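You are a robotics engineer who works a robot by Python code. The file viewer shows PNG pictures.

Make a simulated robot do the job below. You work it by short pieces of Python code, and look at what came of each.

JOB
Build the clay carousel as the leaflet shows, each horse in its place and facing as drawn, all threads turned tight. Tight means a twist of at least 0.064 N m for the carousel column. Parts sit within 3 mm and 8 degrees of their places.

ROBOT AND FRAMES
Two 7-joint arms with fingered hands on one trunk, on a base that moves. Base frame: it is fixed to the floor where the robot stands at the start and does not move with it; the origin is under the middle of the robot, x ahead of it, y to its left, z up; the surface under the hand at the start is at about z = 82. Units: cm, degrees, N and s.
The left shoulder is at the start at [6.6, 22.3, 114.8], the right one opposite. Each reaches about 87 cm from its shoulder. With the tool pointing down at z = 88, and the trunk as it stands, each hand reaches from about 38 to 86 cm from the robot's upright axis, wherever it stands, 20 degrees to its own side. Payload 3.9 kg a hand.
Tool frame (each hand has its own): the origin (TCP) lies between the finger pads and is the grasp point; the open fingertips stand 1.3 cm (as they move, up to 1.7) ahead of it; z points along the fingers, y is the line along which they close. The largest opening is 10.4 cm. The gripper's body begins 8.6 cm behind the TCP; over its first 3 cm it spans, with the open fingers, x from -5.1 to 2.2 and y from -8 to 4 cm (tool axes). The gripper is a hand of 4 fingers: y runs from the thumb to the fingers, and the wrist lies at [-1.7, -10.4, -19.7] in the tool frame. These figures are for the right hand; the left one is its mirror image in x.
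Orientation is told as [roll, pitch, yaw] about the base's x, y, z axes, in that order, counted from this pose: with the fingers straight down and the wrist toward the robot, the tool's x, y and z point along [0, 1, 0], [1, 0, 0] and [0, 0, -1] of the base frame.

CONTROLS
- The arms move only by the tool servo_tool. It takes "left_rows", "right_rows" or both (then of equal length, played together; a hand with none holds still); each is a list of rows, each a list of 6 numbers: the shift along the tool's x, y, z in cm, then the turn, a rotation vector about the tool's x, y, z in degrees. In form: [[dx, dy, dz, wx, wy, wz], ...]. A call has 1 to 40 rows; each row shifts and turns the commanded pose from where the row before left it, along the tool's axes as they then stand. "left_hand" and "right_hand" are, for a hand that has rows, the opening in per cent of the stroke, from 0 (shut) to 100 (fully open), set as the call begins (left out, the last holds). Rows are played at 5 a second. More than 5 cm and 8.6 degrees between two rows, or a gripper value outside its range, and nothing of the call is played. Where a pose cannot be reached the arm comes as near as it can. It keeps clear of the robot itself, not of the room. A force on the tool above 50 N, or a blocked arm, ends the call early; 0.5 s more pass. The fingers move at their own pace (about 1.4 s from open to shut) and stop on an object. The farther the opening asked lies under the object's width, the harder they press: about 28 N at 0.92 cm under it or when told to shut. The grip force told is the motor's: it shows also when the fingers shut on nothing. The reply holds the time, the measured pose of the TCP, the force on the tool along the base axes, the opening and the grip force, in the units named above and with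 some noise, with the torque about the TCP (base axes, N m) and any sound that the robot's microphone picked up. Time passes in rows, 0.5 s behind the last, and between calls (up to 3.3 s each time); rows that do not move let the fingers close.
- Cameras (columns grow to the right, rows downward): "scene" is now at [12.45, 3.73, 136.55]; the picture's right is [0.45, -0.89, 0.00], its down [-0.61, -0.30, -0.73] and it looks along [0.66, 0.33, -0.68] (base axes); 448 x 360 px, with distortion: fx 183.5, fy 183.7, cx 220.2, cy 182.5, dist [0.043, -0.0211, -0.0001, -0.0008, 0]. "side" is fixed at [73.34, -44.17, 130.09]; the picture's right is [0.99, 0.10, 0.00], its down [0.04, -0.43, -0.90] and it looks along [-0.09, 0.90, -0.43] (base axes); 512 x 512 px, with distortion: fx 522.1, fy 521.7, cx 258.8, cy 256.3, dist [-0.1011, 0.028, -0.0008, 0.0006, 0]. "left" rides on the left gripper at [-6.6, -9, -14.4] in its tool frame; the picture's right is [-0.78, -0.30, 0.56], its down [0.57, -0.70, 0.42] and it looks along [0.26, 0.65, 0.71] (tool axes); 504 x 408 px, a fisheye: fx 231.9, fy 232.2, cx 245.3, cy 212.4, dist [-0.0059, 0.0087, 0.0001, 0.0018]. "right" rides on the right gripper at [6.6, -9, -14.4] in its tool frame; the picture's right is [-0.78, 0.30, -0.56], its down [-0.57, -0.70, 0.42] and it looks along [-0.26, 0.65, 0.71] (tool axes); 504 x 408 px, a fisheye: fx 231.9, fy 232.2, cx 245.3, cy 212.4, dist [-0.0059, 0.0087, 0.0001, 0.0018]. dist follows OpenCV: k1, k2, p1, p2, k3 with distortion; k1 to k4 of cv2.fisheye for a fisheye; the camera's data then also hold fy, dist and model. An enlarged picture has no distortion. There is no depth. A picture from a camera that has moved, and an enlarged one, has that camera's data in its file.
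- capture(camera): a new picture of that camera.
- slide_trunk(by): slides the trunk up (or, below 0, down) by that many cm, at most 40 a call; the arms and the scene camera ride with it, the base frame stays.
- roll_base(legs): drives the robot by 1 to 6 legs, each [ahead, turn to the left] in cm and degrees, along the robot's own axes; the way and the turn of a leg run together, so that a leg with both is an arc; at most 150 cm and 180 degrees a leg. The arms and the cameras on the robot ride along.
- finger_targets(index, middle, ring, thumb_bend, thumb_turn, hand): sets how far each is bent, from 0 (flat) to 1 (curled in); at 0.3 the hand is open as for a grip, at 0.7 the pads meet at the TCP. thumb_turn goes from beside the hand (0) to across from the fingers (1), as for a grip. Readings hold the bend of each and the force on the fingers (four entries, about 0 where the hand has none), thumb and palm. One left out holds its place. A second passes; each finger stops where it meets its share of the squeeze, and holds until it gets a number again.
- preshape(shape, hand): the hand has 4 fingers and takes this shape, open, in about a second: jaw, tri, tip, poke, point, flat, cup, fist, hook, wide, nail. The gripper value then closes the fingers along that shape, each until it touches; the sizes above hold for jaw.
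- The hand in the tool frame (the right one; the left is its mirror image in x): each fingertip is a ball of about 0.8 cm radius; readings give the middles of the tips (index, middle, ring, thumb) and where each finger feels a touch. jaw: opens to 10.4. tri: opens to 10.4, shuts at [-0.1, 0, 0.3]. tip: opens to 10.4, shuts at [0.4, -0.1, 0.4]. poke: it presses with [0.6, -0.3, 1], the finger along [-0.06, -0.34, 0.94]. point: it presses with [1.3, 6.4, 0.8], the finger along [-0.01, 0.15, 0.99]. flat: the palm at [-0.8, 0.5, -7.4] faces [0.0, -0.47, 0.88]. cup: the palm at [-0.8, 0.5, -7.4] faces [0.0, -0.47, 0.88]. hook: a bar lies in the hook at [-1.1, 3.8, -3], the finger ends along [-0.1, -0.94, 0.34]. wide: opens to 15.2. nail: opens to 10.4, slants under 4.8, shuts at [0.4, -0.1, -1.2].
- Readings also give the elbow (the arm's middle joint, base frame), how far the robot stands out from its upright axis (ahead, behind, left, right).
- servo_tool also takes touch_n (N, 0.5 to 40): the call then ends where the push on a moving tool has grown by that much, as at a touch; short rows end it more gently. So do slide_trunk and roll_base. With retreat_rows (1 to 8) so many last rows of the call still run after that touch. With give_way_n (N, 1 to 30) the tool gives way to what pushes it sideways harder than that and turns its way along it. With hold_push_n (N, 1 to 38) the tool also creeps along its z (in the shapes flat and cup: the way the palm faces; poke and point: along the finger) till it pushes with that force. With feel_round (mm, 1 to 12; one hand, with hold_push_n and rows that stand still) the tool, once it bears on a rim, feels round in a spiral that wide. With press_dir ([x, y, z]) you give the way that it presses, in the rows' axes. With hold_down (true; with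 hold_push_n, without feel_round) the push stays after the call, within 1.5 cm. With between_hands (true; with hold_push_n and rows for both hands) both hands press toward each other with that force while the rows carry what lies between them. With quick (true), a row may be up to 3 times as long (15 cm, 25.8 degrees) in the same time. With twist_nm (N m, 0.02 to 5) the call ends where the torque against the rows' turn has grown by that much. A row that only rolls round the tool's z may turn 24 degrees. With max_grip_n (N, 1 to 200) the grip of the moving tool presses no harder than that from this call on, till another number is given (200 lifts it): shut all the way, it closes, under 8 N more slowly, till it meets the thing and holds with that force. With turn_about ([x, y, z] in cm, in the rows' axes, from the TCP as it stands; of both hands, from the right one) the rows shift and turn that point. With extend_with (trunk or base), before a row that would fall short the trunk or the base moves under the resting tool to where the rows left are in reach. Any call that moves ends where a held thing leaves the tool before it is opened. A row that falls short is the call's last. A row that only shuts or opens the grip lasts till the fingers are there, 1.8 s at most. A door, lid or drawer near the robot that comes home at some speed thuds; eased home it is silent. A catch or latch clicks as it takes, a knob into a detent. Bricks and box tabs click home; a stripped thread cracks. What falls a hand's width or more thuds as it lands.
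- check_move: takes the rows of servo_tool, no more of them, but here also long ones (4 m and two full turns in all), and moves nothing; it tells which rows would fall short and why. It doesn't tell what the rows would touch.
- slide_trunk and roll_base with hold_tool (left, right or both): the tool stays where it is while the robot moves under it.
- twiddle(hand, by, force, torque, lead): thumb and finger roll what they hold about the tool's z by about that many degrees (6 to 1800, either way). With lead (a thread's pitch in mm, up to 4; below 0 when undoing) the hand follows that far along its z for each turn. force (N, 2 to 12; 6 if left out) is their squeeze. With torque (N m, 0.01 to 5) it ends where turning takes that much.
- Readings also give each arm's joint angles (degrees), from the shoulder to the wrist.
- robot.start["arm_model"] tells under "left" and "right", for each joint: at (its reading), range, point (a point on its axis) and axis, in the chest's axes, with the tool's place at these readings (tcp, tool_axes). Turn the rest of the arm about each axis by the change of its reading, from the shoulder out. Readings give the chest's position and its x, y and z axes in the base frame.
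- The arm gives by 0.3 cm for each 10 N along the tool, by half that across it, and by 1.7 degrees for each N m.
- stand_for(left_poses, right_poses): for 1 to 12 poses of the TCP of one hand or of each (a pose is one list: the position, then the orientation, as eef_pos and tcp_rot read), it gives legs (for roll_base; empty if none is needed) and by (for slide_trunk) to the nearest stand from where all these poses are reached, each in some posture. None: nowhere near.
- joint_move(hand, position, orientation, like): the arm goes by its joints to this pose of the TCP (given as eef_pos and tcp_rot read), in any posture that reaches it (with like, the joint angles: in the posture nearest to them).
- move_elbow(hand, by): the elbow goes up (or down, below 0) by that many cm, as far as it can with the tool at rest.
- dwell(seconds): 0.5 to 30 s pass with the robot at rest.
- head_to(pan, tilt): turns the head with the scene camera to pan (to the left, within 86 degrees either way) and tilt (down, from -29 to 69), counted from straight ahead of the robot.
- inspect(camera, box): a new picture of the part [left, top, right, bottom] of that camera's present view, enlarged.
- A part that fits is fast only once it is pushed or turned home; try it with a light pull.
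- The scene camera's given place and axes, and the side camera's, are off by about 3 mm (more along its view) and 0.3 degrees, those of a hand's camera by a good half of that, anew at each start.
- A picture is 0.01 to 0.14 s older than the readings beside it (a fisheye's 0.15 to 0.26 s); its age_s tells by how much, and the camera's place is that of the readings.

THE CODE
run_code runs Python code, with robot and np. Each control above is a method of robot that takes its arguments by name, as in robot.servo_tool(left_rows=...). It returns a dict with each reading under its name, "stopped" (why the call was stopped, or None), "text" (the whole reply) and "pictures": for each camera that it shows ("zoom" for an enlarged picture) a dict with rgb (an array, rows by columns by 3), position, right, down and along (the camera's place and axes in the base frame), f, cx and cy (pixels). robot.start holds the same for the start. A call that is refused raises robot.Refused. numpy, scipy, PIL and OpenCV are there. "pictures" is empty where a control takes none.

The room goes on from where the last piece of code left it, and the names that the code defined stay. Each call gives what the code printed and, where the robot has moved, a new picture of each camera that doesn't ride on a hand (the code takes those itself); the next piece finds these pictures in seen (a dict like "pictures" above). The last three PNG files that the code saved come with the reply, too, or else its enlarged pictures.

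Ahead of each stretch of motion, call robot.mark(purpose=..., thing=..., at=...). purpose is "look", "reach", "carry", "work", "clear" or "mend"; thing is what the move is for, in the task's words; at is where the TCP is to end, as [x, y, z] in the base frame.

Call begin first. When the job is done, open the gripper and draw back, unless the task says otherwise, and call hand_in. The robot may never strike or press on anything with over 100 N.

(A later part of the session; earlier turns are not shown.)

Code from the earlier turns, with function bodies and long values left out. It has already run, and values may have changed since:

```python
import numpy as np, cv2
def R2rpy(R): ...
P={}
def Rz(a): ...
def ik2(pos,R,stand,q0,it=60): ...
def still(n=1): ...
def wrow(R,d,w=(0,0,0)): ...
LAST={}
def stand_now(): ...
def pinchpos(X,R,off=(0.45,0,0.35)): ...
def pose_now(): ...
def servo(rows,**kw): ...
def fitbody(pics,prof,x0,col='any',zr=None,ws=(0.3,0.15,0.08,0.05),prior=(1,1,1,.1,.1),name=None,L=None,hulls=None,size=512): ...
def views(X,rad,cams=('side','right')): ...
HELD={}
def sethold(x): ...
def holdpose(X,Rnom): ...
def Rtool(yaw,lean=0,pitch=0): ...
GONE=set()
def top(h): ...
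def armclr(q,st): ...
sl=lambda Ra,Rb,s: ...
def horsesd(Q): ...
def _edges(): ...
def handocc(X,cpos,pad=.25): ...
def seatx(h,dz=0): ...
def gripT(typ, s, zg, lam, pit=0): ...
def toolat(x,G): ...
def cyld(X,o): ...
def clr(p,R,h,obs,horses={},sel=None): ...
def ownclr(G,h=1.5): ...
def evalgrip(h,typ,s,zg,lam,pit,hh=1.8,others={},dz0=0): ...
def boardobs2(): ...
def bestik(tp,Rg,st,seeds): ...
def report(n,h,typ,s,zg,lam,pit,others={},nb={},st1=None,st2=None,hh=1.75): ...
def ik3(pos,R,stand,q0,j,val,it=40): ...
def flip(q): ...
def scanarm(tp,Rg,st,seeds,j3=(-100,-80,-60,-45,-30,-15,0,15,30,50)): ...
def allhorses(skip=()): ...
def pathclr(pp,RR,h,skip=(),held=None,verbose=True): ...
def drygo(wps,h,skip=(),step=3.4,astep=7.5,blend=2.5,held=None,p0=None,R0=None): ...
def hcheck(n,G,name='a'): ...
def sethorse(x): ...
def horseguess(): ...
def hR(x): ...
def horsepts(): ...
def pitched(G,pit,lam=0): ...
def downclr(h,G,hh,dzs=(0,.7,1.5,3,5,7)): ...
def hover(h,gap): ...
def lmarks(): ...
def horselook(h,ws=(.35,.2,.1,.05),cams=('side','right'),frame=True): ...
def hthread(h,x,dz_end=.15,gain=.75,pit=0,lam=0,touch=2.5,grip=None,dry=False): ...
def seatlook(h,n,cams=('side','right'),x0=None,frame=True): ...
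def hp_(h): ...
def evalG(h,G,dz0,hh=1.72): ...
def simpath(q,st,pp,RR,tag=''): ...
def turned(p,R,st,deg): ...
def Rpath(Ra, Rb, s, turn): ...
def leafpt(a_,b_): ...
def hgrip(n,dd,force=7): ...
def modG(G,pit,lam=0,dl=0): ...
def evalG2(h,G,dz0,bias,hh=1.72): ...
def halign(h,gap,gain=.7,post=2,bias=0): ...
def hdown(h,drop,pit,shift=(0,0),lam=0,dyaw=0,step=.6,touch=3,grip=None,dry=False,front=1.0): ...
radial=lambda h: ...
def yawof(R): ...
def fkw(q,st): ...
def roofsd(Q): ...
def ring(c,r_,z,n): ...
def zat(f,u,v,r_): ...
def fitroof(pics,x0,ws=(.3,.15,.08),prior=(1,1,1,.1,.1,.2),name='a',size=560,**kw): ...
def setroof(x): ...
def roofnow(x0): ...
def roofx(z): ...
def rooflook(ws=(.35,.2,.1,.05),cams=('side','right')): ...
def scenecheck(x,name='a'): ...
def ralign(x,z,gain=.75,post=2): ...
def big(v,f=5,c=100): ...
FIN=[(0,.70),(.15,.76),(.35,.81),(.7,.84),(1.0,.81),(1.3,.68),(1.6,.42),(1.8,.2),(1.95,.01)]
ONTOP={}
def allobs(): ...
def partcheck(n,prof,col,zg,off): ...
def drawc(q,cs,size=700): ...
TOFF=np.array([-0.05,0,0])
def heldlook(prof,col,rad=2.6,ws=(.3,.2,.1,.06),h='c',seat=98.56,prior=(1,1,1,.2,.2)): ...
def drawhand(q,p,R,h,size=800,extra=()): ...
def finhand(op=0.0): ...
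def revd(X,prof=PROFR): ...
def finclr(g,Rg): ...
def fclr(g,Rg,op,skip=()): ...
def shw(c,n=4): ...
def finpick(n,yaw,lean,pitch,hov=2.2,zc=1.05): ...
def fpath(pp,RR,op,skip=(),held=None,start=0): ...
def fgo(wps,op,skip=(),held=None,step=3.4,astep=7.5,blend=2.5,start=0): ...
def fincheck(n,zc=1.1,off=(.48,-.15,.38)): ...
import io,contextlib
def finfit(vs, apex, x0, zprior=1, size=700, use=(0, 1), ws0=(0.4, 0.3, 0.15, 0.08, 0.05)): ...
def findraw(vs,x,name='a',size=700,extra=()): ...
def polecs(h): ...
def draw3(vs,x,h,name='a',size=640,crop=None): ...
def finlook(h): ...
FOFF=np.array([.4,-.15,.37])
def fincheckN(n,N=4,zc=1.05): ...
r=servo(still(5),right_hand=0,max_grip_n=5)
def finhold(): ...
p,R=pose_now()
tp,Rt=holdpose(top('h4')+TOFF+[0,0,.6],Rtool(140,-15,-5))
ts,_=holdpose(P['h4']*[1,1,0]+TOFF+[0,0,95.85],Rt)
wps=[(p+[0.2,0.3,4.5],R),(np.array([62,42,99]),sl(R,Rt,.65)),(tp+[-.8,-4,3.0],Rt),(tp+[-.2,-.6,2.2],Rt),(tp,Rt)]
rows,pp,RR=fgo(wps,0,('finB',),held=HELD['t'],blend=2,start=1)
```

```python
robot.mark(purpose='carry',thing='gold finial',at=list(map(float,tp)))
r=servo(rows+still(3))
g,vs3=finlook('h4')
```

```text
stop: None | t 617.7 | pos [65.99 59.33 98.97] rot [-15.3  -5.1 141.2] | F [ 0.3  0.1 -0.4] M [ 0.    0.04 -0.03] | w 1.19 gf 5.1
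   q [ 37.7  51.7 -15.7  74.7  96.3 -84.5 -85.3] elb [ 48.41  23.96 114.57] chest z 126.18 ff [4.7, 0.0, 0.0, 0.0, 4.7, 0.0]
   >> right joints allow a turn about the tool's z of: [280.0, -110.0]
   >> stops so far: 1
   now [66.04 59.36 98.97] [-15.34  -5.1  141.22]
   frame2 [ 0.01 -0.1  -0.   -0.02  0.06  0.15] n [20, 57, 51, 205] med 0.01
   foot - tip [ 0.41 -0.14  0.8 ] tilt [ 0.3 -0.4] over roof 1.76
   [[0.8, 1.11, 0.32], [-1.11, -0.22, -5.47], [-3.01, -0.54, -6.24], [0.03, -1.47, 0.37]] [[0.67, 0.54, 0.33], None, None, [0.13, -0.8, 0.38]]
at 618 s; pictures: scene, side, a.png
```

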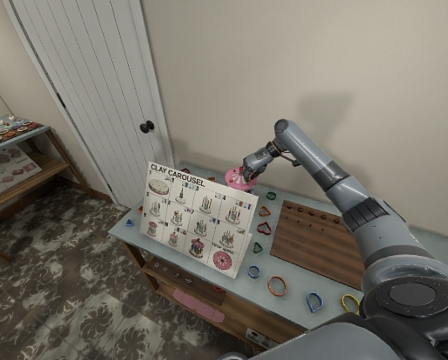

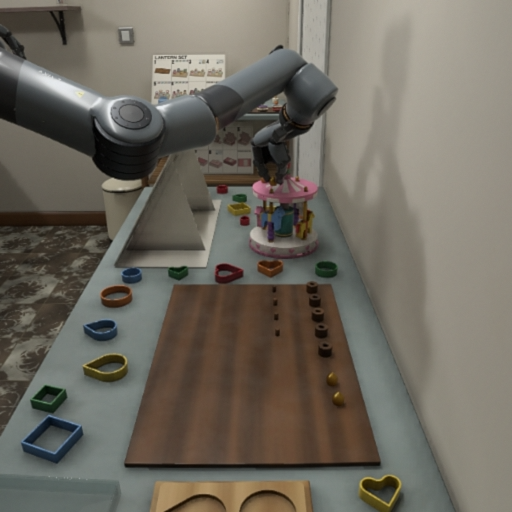

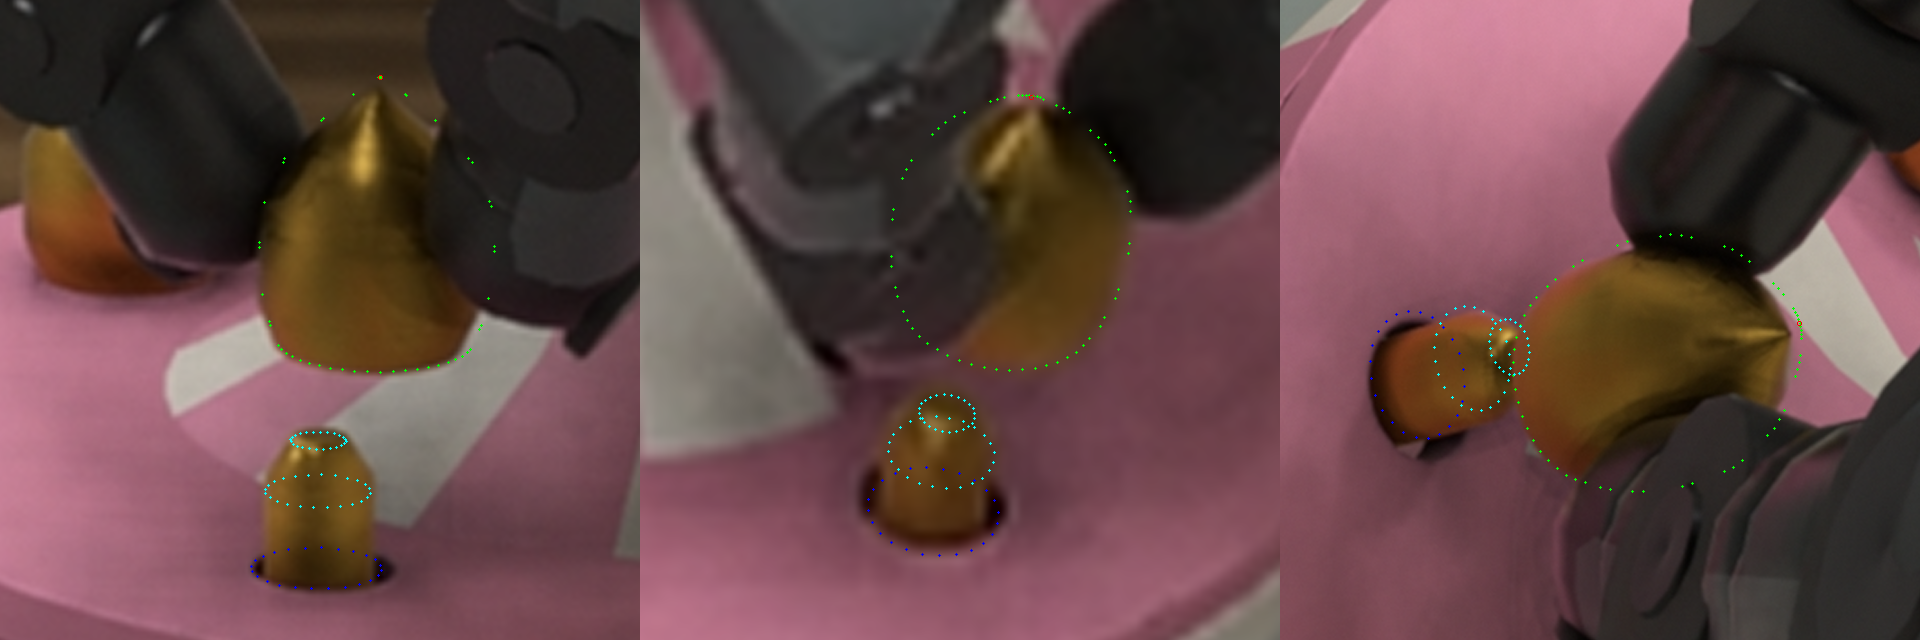

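```python
p,R=pose_now()
r=servo([wrow(R,[-.22,.1,-.3]),wrow(R,[-.09,.04,-.25])]+still(2))
g,vs3=finlook('h4')
```

```text
stop: None | t 618.7 | pos [65.7  59.38 98.39] rot [-15.3  -5.1 141.2] | F [-0.6  0.2  0.2] M [-0.02  0.03  0.  ] | w 1.19 gf 4.9
   q [ 36.9  51.3 -15.9  75.2  96.  -83.8 -85.4] elb [ 48.45  23.64 114.04] chest z 126.18 ff [4.6, 0.1, 0.0, 0.0, 4.7, 0.1]
   >> right joints allow a turn about the tool's z of: [280.0, -110.0]
   >> stops so far: 1
   now [65.66 59.45 98.41] [-15.27  -5.1  141.18]
   frame2 [-0.09  0.19 -0.   -0.01  0.11 -0.05] n [23, 57, 40, 206] med 0.012
   foot - tip [ 0.17 -0.05  0.13] tilt [ 0.3 -0.4] over roof 1.09
   [[0.8, 1.11, 0.32], [-1.11, -0.22, -5.47], [-3.01, -0.54, -6.24], [0.03, -1.47, 0.37]] [[0.69, 0.63, 0.44], None, None, [0.12, -0.84, 0.45]]
at 619 s; pictures: scene, side, a.png
```

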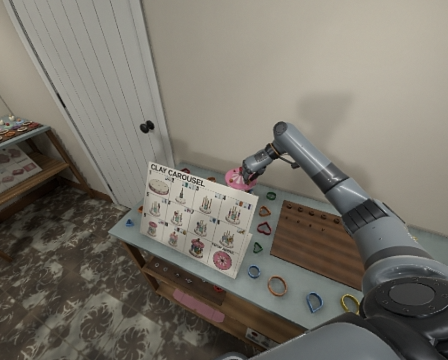

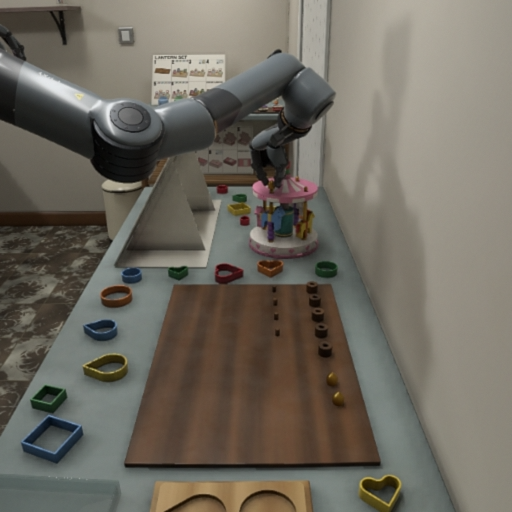

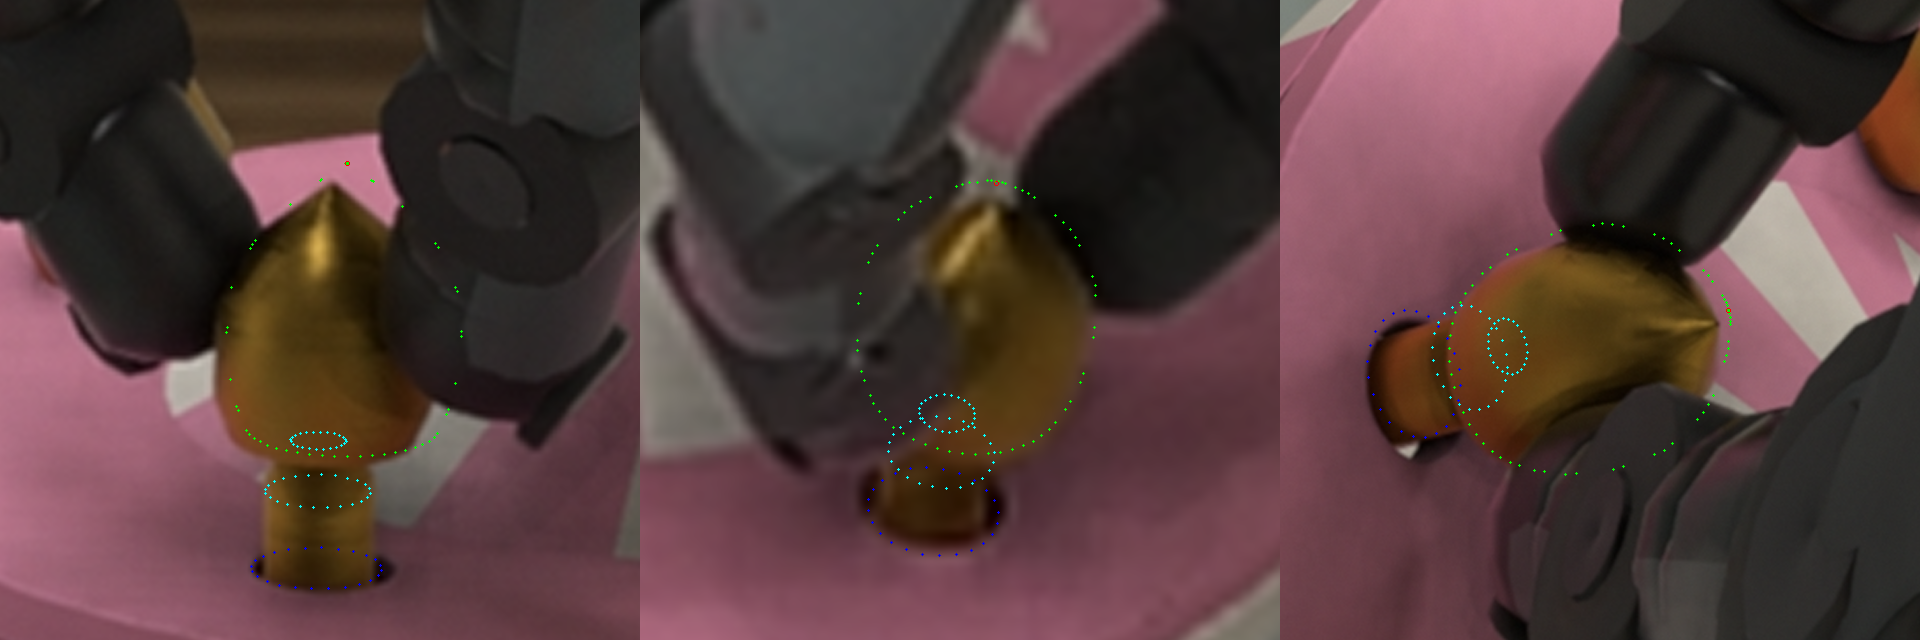

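```python
p,R=pose_now()
robot.mark(purpose='carry',thing='gold finial',at=list(map(float,p+[-.05,.06,-.88])))
r=servo([wrow(R,[-.04,.05,-.1])]+[wrow(R,[0,0,-.15])]*5+still(2),touch_n=3.5)
g,vs3=finlook('h4')
```

```text
stop: None | t 620.5 | pos [65.55 59.63 97.46] rot [-15.3  -5.1 141.2] | F [ 1.2 -0.5  0.3] M [ 0.04  0.   -0.01] | w 1.2 gf 5.0
   q [ 36.9  51.7 -17.5  74.9  96.8 -82.4 -85.9] elb [ 48.23  23.46 114.07] chest z 126.18 ff [4.3, 0.1, 0.0, 0.0, 5.0, 0.1]
   >> right joints allow a turn about the tool's z of: [280.0, -110.0]
   >> stops so far: 1
   now [65.53 59.62 97.46] [-15.31  -5.07 141.2 ]
   frame2 [-0.07  0.01 -0.09  0.02  0.29 -0.01] n [11, 28, 56, 34, 204] med 0.012
   foot - tip [-0.05  0.06 -0.69] tilt [ 0.3 -0.5] over roof 0.27
   [[0.8, 1.11, 0.32], [-1.11, -0.22, -5.47], [-3.01, -0.54, -6.24], [0.03, -1.47, 0.37]] [[0.7, 0.51, 0.42], None, None, [0.1, -0.77, 0.3]]
at 621 s; pictures: scene, side, a.png
```

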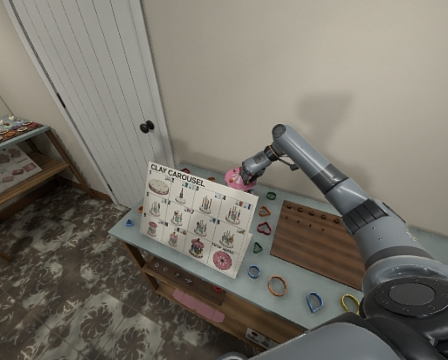

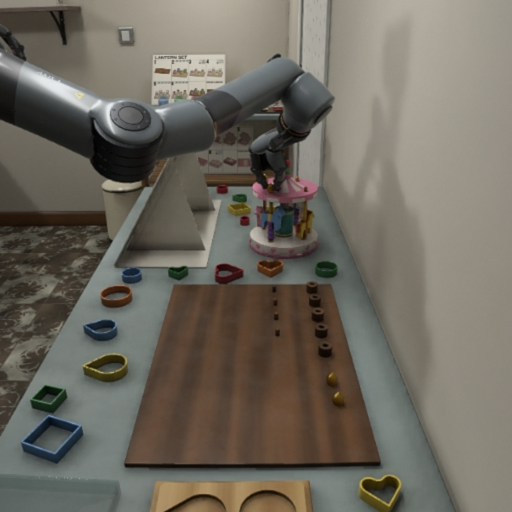

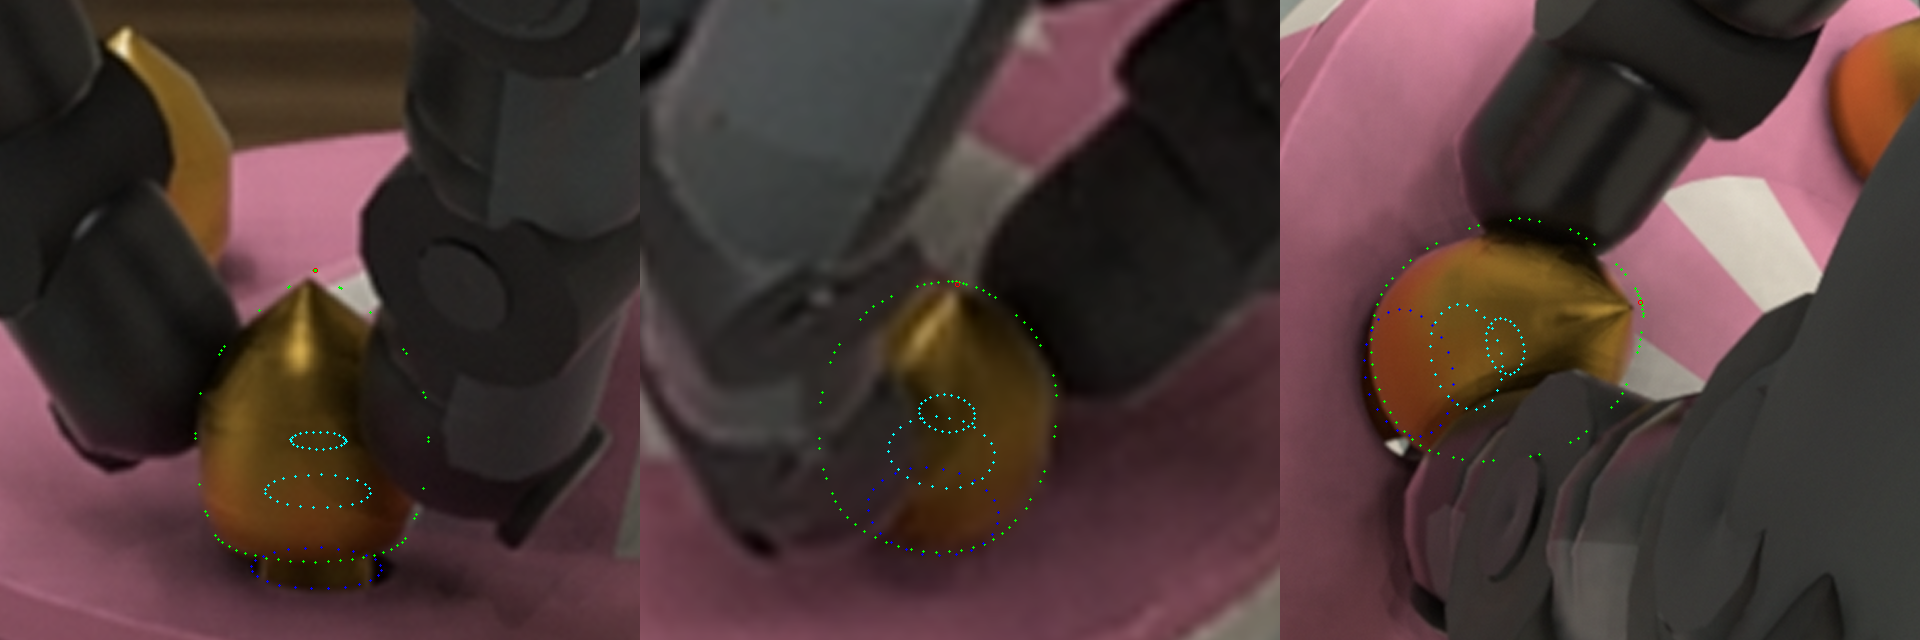

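```python
p,R=pose_now()
r=servo([wrow(R,[.03,-.03,-.12]),wrow(R,[0,0,-.08])],touch_n=3.5)
robot.mark(purpose='clear',thing='gold finial',at=list(map(float,p+[0,0,-.2])))
r=servo(still(2),right_hand=22)
g,vs3=finlook('h4')
ONTOP['fin_h4']=(P['h4'],.85,95.68,97.65)
for yaw in (95,100,105,110,115):
    for lean in (0,-4,-8):
        Rg=Rtool(yaw,lean,-3); g=pinchpos(P['h2']*[1,1,0]+TOFF+[0,0,95.68+.1+1.05],Rg,FOFF)
        q,e,pts=ik2(g,Rg,stand_now(),np.array(LAST['r']['right_joint angles'],float),25); ac=armclr(q,stand_now())
        print(yaw,lean,shw(fclr(g,Rg,0,('h2',)),2),shw(fclr(g,Rg,.55,('h2',)),2),'wall %.1f leaf %.1f'%(ac[2],ac[0]))
```

```text
stop: None | t 621.2 | pos [65.38 59.51 97.43] rot [-15.3  -5.1 141.2] | F [ 1.8 -0.2  0.7] M [-0.02  0.02 -0.03] | w 1.2 gf 5.1
   q [ 36.7  51.7 -17.5  74.9  96.7 -82.3 -86.1] elb [ 48.64  23.51 114.  ] chest z 126.18 ff [4.3, 0.1, 0.0, 0.0, 4.9, 0.0]
   >> right joints allow a turn about the tool's z of: [280.0, -110.0]
   >> stops so far: 1
   now [65.43 59.54 97.4 ] [-15.29  -5.06 141.25]
stop: None | t 622.5 | pos [65.38 59.53 97.4 ] rot [-15.3  -5.1 141.2] | F [0.  1.1 0. ] M [-0.01 -0.01 -0.02] | w 2.24 gf 0.1
   q [ 36.8  51.6 -17.5  74.8  96.7 -82.3 -86.1] elb [ 48.28  23.42 114.13] chest z 126.18 ff [0.0, 0.0, 0.0, 0.0, 0.0, 0.0]
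   >> right joints allow a turn about the tool's z of: [280.0, -110.0]
   >> stops so far: 1
   now [65.43 59.56 97.37] [-15.28  -5.05 141.25]
   frame2 [-0.13  0.09 -0.06  0.03  0.3   0.01] n [12, 20, 57, 25, 201] med 0.013
   foot - tip [-0.08  0.01 -0.86] tilt [ 0.3 -0.5] over roof 0.10
   [[0.78, 1.81, 0.45], [-1.11, -0.36, -4.84], [-2.97, -0.67, -5.49], [0.05, -2.03, 0.31]] None
95 0 {'roof tips': 0.0, 'roof/rose body': 0.93} {'roof tips': -0.15, 'roof/rose body': 0.88} wall 5.8 leaf 8.6
95 -4 {'roof tips': 0.05, 'roof/rose body': 0.6} {'roof tips': -0.11, 'roof/rose body': 0.55} wall 7.1 leaf 8.7
95 -8 {'roof tips': 0.09, 'roof/rose body': 0.28} {'roof tips': -0.06, 'roof/rose body': 0.22} wall 8.4 leaf 8.4
100 0 {'roof tips': 0.08, 'roof/rose body': 1.21} {'roof tips': -0.05, 'roof/rose body': 1.18} wall 4.9 leaf 8.4
100 -4 {'roof tips': 0.13, 'roof/rose body': 0.87} {'roof tips': -0.0, 'roof/rose body': 0.84} wall 6.2 leaf 8.6
100 -8 {'roof tips': 0.17, 'roof/rose body': 0.53} {'roof tips': 0.05, 'roof/rose body': 0.5} wall 7.5 leaf 8.8
105 0 {'roof tips': 0.11, 'roof/rose body': 1.41} {'roof tips': 0.06, 'roof/rose body': 1.31} wall 4.0 leaf 8.4
105 -4 {'roof tips': 0.14, 'roof/rose body': 1.15} {'roof tips': 0.11, 'roof/rose body': 1.15} wall 5.2 leaf 8.5
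105 -8 {'roof tips': 0.17, 'roof/rose body': 0.8} {'roof tips': 0.14, 'roof/rose body': 0.8} wall 6.5 leaf 8.7
110 0 {'roof tips': 0.11, 'roof/rose body': 1.51} {'roof tips': 0.08, 'roof/rose body': 1.43} wall 3.3 leaf 8.7
110 -4 {'roof tips': 0.14, 'roof/rose body': 1.44} {'roof tips': 0.11, 'roof/rose body': 1.4} wall 4.4 leaf 8.4
110 -8 {'roof tips': 0.17, 'roof/rose body': 1.08} {'roof tips': 0.14, 'roof/rose body': 1.1} wall 5.6 leaf 8.6
115 0 {'roof tips': 0.11, 'roof/rose body': 1.6} {'roof tips': 0.08, 'roof/rose body': 1.54} wall 3.5 leaf 8.7
115 -4 {'roof tips': 0.14, 'roof/rose body': 1.57} {'roof tips': 0.11, 'roof/rose body': 1.52} wall 3.5 leaf 8.5
115 -8 {'roof tips': 0.17, 'roof/rose body': 1.37} {'roof tips': 0.14, 'roof/rose body': 1.41} wall 4.7 leaf 8.5
at 623 s; pictures: scene, side, a.png
```

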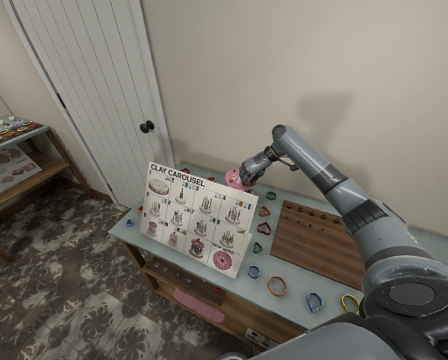

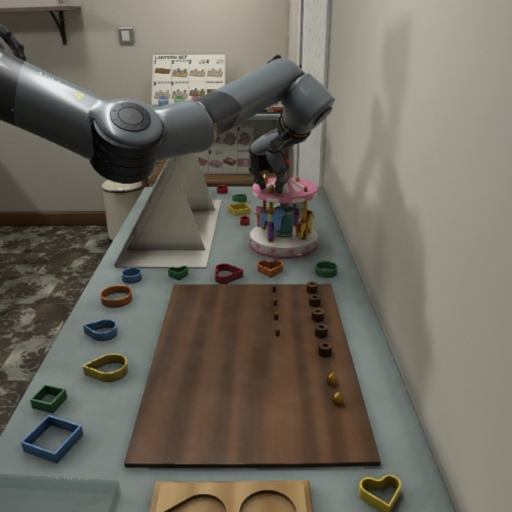

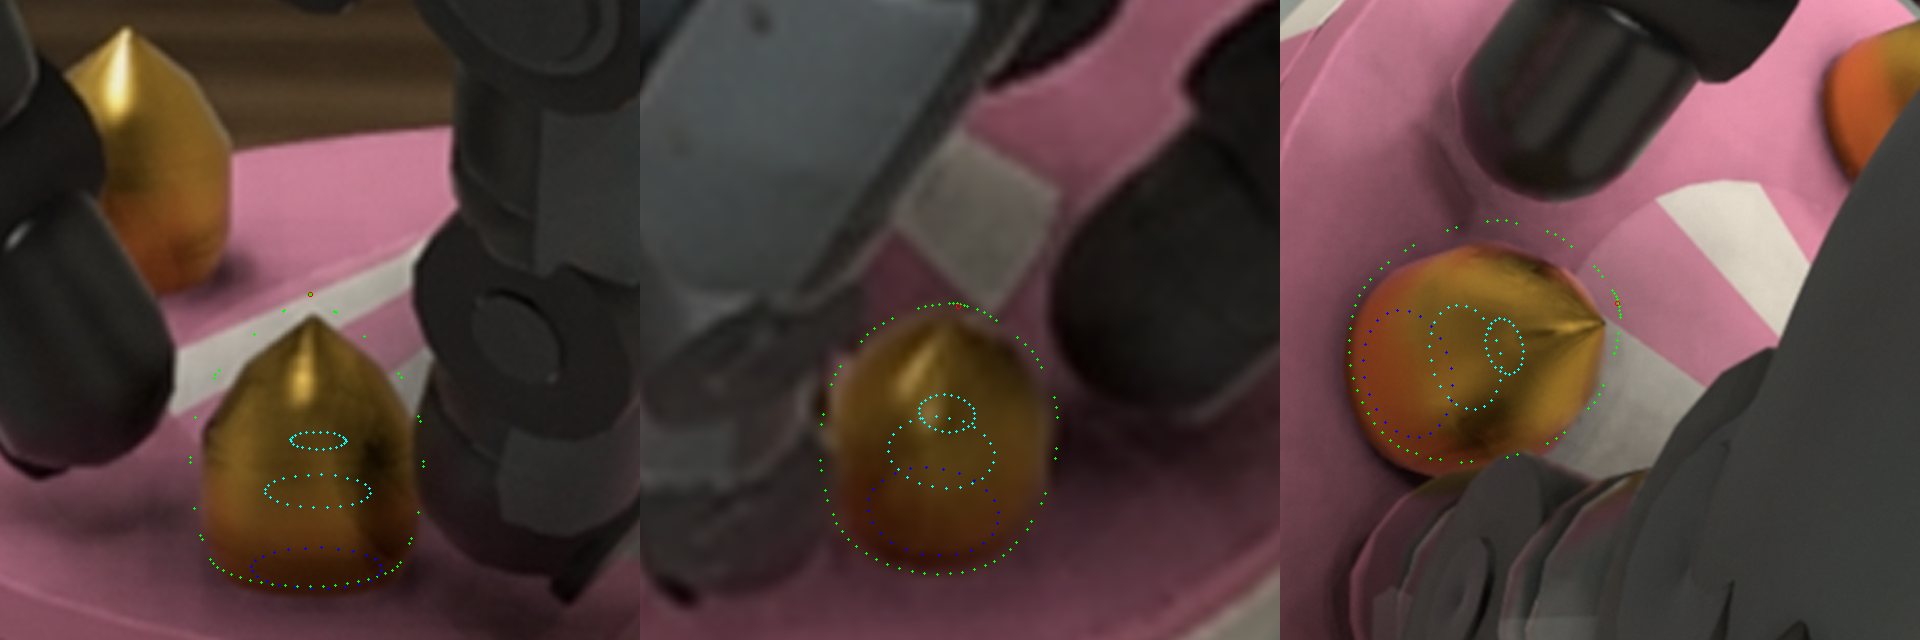

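```python
p,R=pose_now()
g,gh,Rg=finpick('finC',42,-7,-3.5,hov=2.4,zc=1.05)
print(shw(fclr(g,Rg,.6,('finC',))))
wps=[(p+[0,-.05,1.2],R),(p+[0,-.4,4.2],R),(np.array([68,46,100]),sl(R,Rg,.3)),(gh+[-1,2.5,4],sl(R,Rg,.97)),(gh,Rg)]
rows,pp,RR=fgo(wps,.6,('finC',),blend=1.5,start=2); print(np.round(pp,1))
```

```text
{'board': 0.02, 'finD': 1.21, 'cupcol': 3.5, 'cuppole4': 8.12}
   clear {'finD': 1.75, 'fin_h4': 2.31, 'board': 2.42, 'h4': 3.41, 'roof/rose body': 3.66}
   sim: leaflet arm 13.7 (fore) hand 12.0 wall 7.1 margin 30 [-28.  62.  19.  85.  75. -38. -23.] elb [ 35.   1. 115.]
   18 rows; every row is in reach
[[ 65.5  59.5  97.3]
 [ 65.5  59.5  98.5]
 [ 65.6  58.8 101.1]
 [ 66.1  55.9 101.2]
 [ 66.8  52.6 100.8]
 [ 67.4  49.3 100.4]
 [ 68.   46.1  99.9]
 [ 68.9  43.   99. ]
 [ 69.9  39.9  98.1]
 [ 70.8  36.9  97.1]
 [ 71.8  33.8  96.1]
 [ 72.7  30.8  95.2]
 [ 73.7  27.7  94.2]
 [ 74.6  24.6  93.2]
 [ 75.6  21.6  92.2]
 [ 76.5  18.5  91.3]
 [ 77.3  16.1  89.3]
 [ 77.8  14.9  87.4]
 [ 78.   14.5  86.8]]
at 623 s; pictures: scene, side
```

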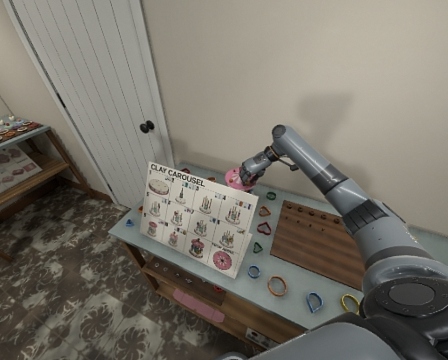

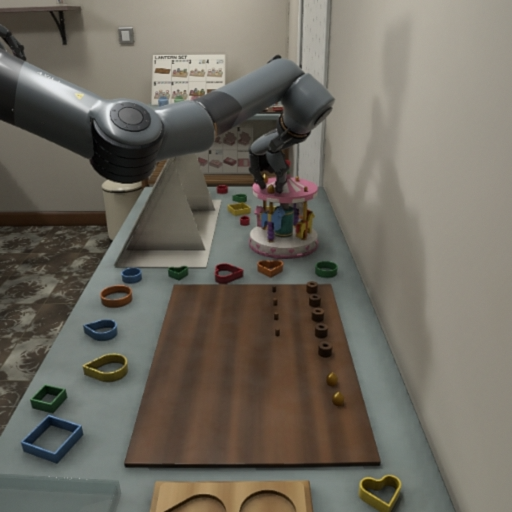

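```python
robot.mark(purpose='reach',thing='gold finial',at=list(map(float,g)))
r=servo(rows+still(2),right_hand=27)
d,d2=fincheck('finC',zc=1.05)
```

```text
stop: None | t 626.6 | pos [77.99 14.61 86.93] rot [-7.2 -3.5 42.5] | F [0.2 0.6 0.2] M [ 0.01 -0.03 -0.01] | w 2.73 gf 0.1
   q [-26.6  59.   21.2  84.8  72.9 -40.8 -23.8] elb [ 35.05   1.2  113.28] chest z 126.22 ff [0.0, 0.0, 0.1, 0.1, 0.0, 0.1]
   >> right joints allow a turn about the tool's z of: [180.0, -70.0]
   >> stops so far: 1
   now [78.   14.61 86.86] [-7.16 -3.53 42.47]
   fit [77.49 14.9  82.9 ] tilt [0. 0.] [] sd [0.01 0.01 0.  ] [0.06 0.06] n [303] grow [-0.03] med 0.009
   to go [-0.14  0.06 -2.4 ] | by side [-0.03 -0.09 -2.47]
at 627 s; pictures: scene, side, a.png
```

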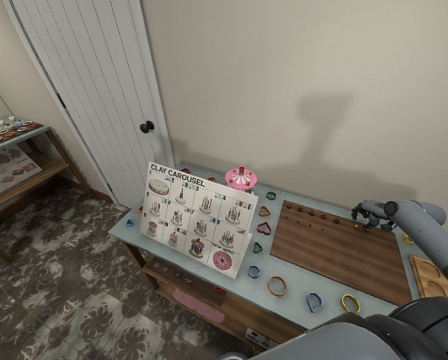

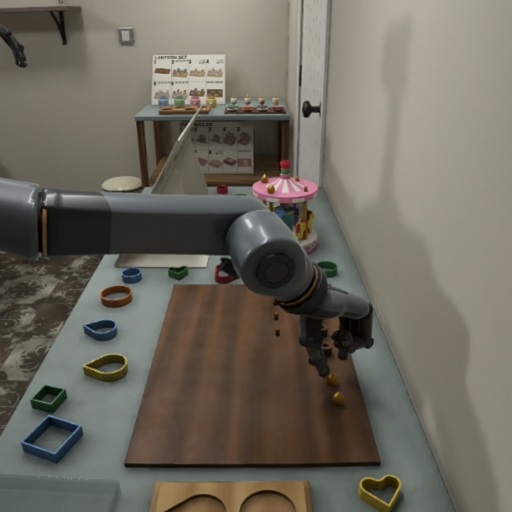

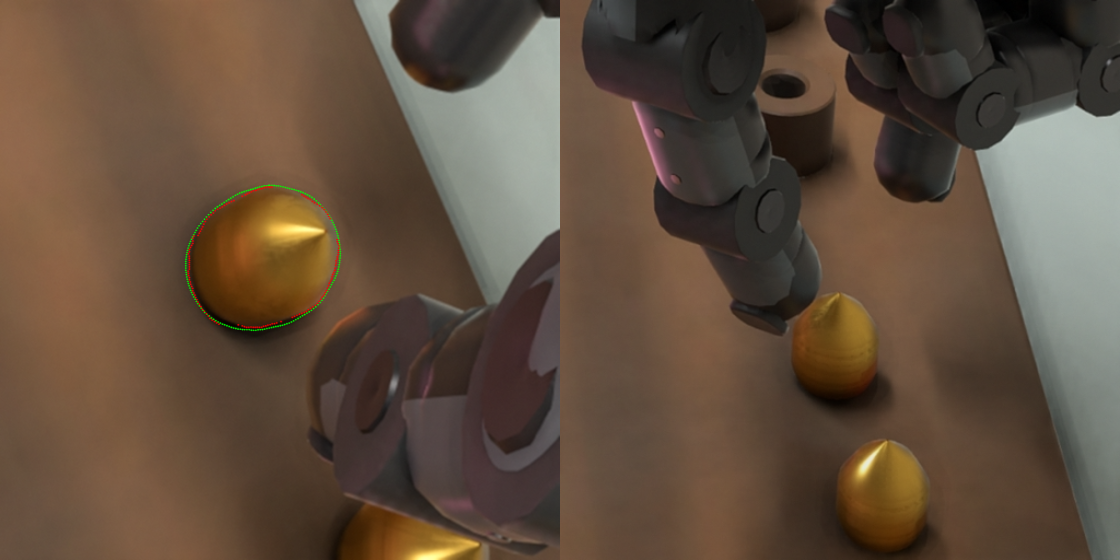

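```python
p,R=pose_now(); d=np.array([-0.10,0.02,-2.44])
r=servo([wrow(R,d*[.5,.5,.45]),wrow(R,d*[.3,.3,.35]),wrow(R,d*[0,0,.2])]+still(2))
d,d2=fincheck('finC',zc=1.05)
```

```text
stop: None | t 627.7 | pos [77.95 14.3  84.66] rot [-7.2 -3.5 42.5] | F [-0.3  0.5  0.2] M [ 0.03 -0.02  0.01] | w 2.73 gf 0.1
   q [-24.5  57.5  18.8  81.8  72.9 -39.1 -26.2] elb [ 35.14   1.37 112.46] chest z 126.22 ff [0.1, 0.0, 0.0, 0.0, 0.1, 0.0]
   >> right joints allow a turn about the tool's z of: [170.0, -60.0]
   >> stops so far: 1
   now [77.94 14.34 84.63] [-7.19 -3.5  42.48]
   fit [77.7  14.79 82.9 ] tilt [-0.  0.] [] sd [0.01 0.01 0.  ] [0.06 0.06] n [278] grow [-0.02] med 0.01
   to go [ 0.15  0.18 -0.2 ] | by side [ 0.03  0.19 -0.23]
at 628 s; pictures: scene, side, a.png
```

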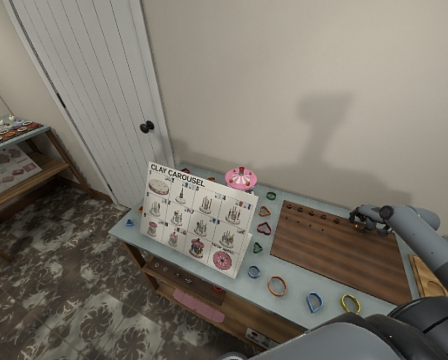

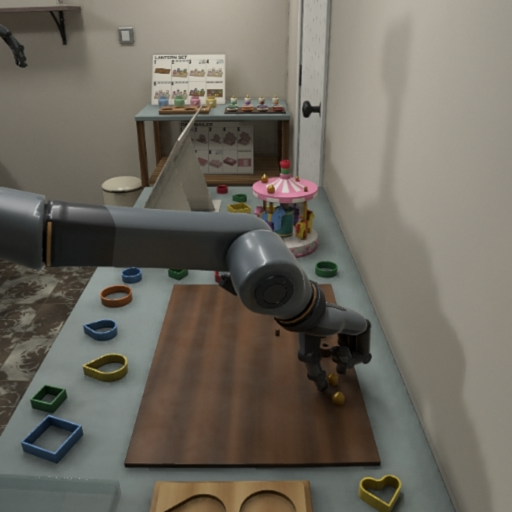

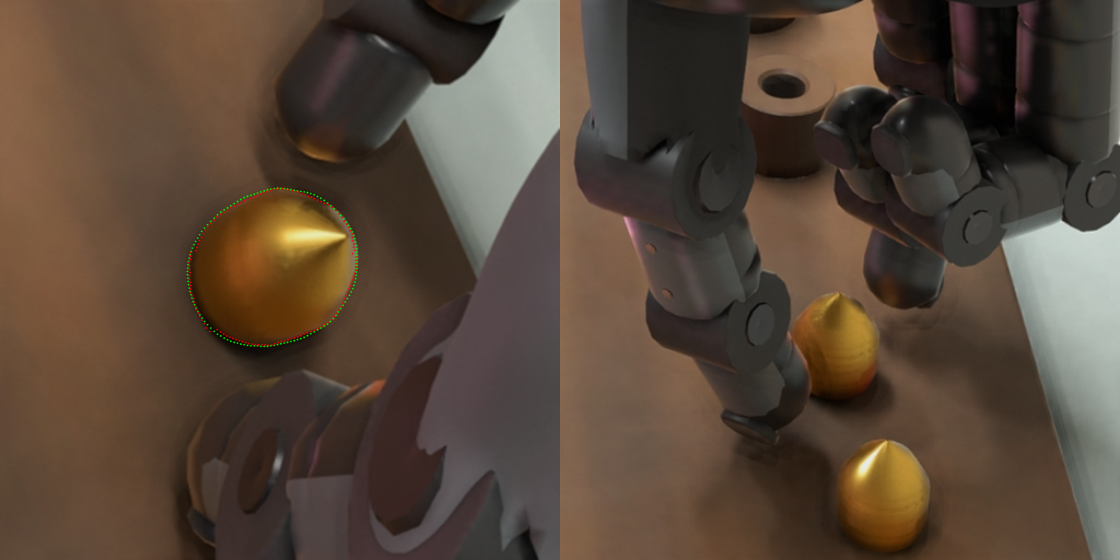

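```python
p,R=pose_now()
r=servo([wrow(R,[.08,.14,-.18])]); r=servo(still(5),right_hand=0,max_grip_n=5); print(r['right_fingertips'],r.get('right_touch'))
x,vs=finhold()
```

```text
stop: None | t 628.2 | pos [77.92 14.63 84.32] rot [-7.2 -3.3 42.5] | F [0.1 0.  0.3] M [ 0.02  0.02 -0.01] | w 2.73 gf 0.1
   q [-24.1  57.4  18.4  81.5  72.7 -38.9 -26.2] elb [ 35.52   1.69 112.11] chest z 126.22 ff [0.0, 0.0, 0.1, 0.0, 0.3, 0.0]
   >> right joints allow a turn about the tool's z of: [170.0, -60.0]
   >> stops so far: 1
   now [77.91 14.59 84.35] [-7.19 -3.32 42.46]
stop: None | t 630.3 | pos [77.92 14.64 84.34] rot [-7.2 -3.5 42.5] | F [-0.3  0.6  0.3] M [-0.03  0.   -0.01] | w 0.95 gf 4.9
   q [-24.1  57.4  18.4  81.5  72.6 -38.9 -26.2] elb [ 35.52   1.69 112.11] chest z 126.22 ff [4.9, 0.1, 0.0, 0.1, 4.9, 0.0]
   >> right joints allow a turn about the tool's z of: [170.0, -60.0]
   >> stops so far: 1
   now [77.92 14.61 84.37] [-7.2  -3.43 42.46]
[[0.81, 1.1, 0.43], [-1.12, -0.33, -5.5], [-2.98, -0.66, -6.22], [-0.14, -1.43, 0.3]] [[0.57, 0.62, 0.34], None, None, [0.12, -0.82, 0.32]]
   fit [77.6  14.73 82.9 ] tilt [0. 0.] [] sd [0.01 0.01 0.  ] [0.06 0.06] n [182] grow [-0.01] med 0.009
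   touch mid [77.66 14.78 83.99]
   held at [ 0.49 -0.23  1.41] axis [-0.125, 0.06, -0.99]
at 630 s; pictures: scene, side, a.png
```

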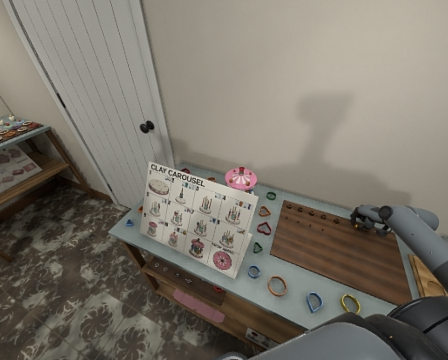

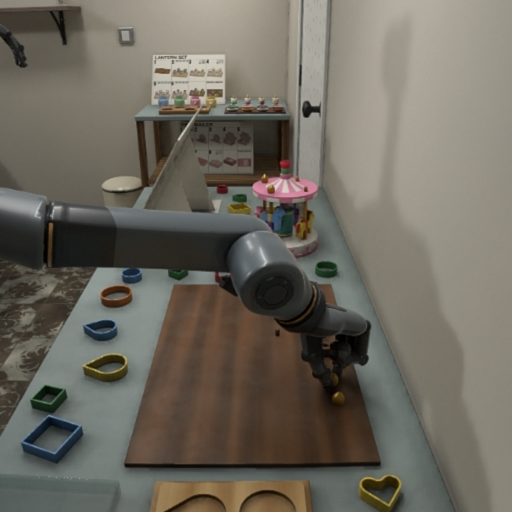

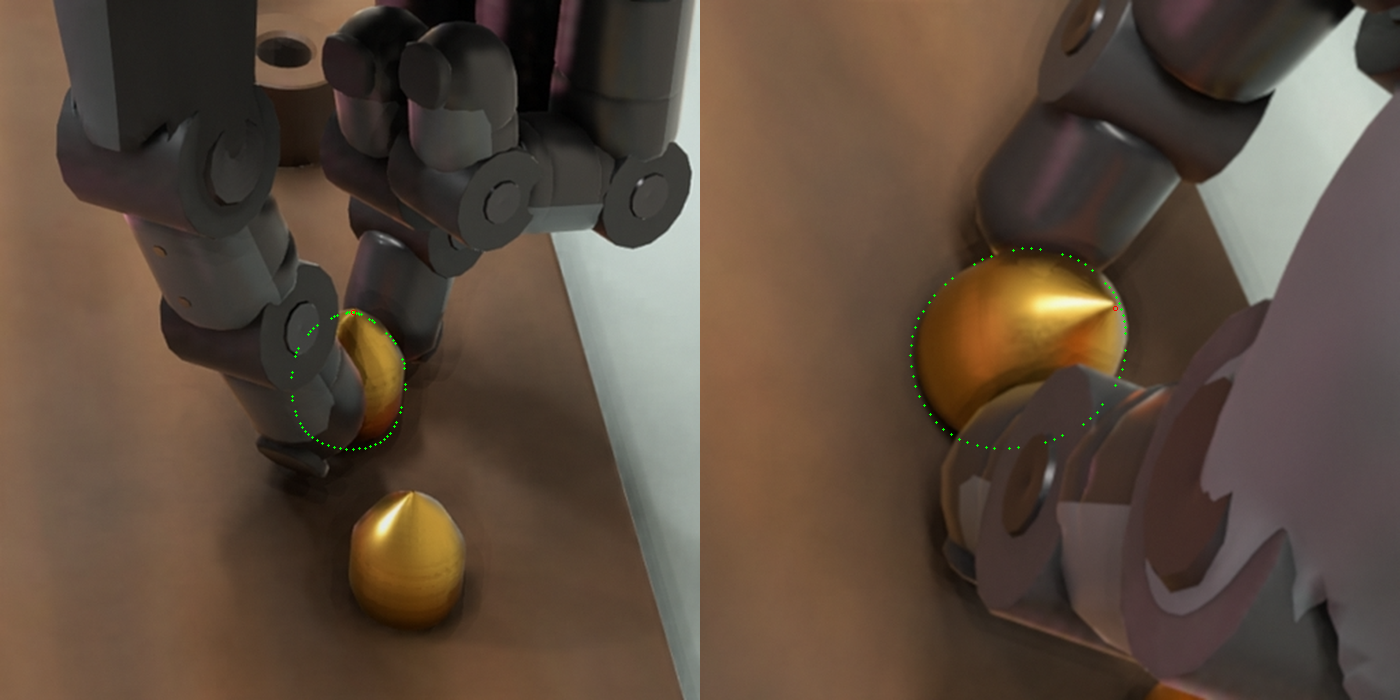

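```python
HELD['t']=np.array([.5,-.2,1.43]); GONE.add('finC')
p,R=pose_now()
tp,Rt=holdpose(top('h2')+TOFF+[0,0,.6],Rtool(106,-7,-3.5)); print(tp,R2rpy(Rt))
ts,_=holdpose(P['h2']*[1,1,0]+TOFF+[0,0,95.8],Rt); print('seat',shw(fclr(ts,Rt,0,('h2',))),shw(fclr(ts,Rt,.55,('h2',))))
wps=[(p+[-.1,0.3,4.5],R),(np.array([72,44,101]),sl(R,Rt,.55)),(np.array([71.3,61,104]),sl(R,Rt,.92)),(tp+[.2,0,4.0],Rt),(tp,Rt)]
rows,pp,RR=fgo(wps,0,('finC',),held=HELD['t'],blend=2.5,start=1); print(np.round(pp,1))
```

```text
[70.82 68.55 98.74] [ -7.2   -3.44 106.44]
seat {'roof tips': 0.18, 'roof/rose body': 0.9, 'h3': 3.71, 'fin_h1': 4.95} {'roof tips': 0.15, 'roof/rose body': 0.91, 'h3': 3.29, 'fin_h1': 5.1}
   clear {'h2': 1.07, 'board': 1.13, 'HELD roof': 1.42, 'finD': 1.44, 'roof tips': 1.49}
   sim: leaflet arm 9.5 (fore) hand 17.8 wall 5.9 margin 38 [ 53.  43. -28.  57.  82. -67. -54.] elb [ 49.  32. 117.]
   22 rows; every row is in reach
[[ 77.9  14.6  84.4]
 [ 77.9  14.7  85.5]
 [ 77.8  15.2  88.1]
 [ 77.3  17.4  89.9]
 [ 76.7  20.4  91.1]
 [ 76.1  23.3  92.4]
 [ 75.5  26.3  93.6]
 [ 75.   29.2  94.8]
 [ 74.4  32.1  96.1]
 [ 73.8  35.1  97.3]
 [ 73.2  38.   98.5]
 [ 72.6  41.   99.7]
 [ 72.1  44.  100.9]
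 [ 71.9  47.1 101.6]
 [ 71.7  50.3 102.1]
 [ 71.6  53.5 102.7]
 [ 71.5  56.7 103.2]
 [ 71.3  59.9 103.7]
 [ 71.2  63.1 103.6]
 [ 71.1  66.3 103.1]
 [ 71.   68.3 101.6]
 [ 70.9  68.6  99.5]
 [ 70.8  68.6  98.7]]
at 630 s; pictures: scene, side
```

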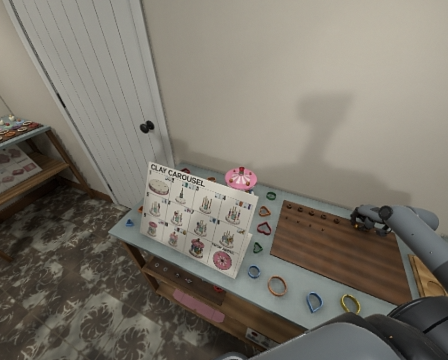

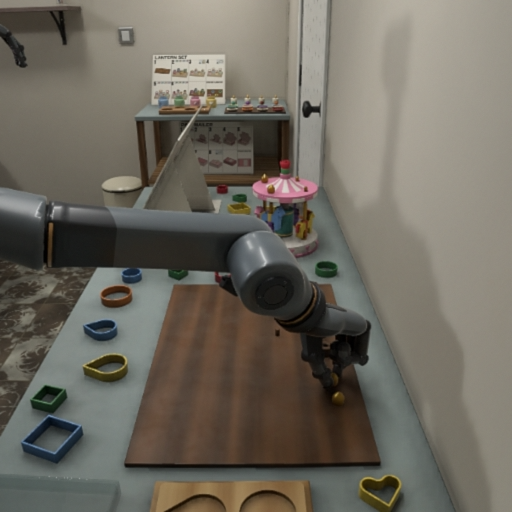

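```python
robot.mark(purpose='carry',thing='gold finial',at=list(map(float,tp)))
r=servo(rows+still(3))
g,vs3=finlook('h2')
```

```text
stop: None | t 635.4 | pos [70.95 68.55 98.56] rot [ -7.4  -3.3 106.5] | F [-0.2  0.2 -0.4] M [ 0.   -0.02 -0.01] | w 0.85 gf 5.0
   q [ 52.8  42.  -26.7  56.5  80.6 -67.5 -53.9] elb [ 48.68  32.52 116.77] chest z 126.29 ff [5.1, 0.0, 0.0, 0.1, 5.1, 0.0]
   >> right joints allow a turn about the tool's z of: [160.0, -10.0]
   >> stops so far: 1
   now [70.98 68.62 98.58] [ -7.34  -3.34 106.42]
   frame2 [-0.1  -0.07 -0.01 -0.02 -0.   -0.02] n [12, 16, 33, 21, 116] med 0.021
   foot - tip [0.09 0.08 0.43] tilt [-0.1  0.1] over roof 1.40
   [[0.81, 1.1, 0.43], [-1.05, -0.17, -5.5], [-2.98, -0.66, -6.22], [0.02, -1.38, 0.23]] [[0.69, 0.59, 0.33], None, None, [0.11, -0.76, 0.34]]
at 635 s; pictures: scene, side, a.png
```

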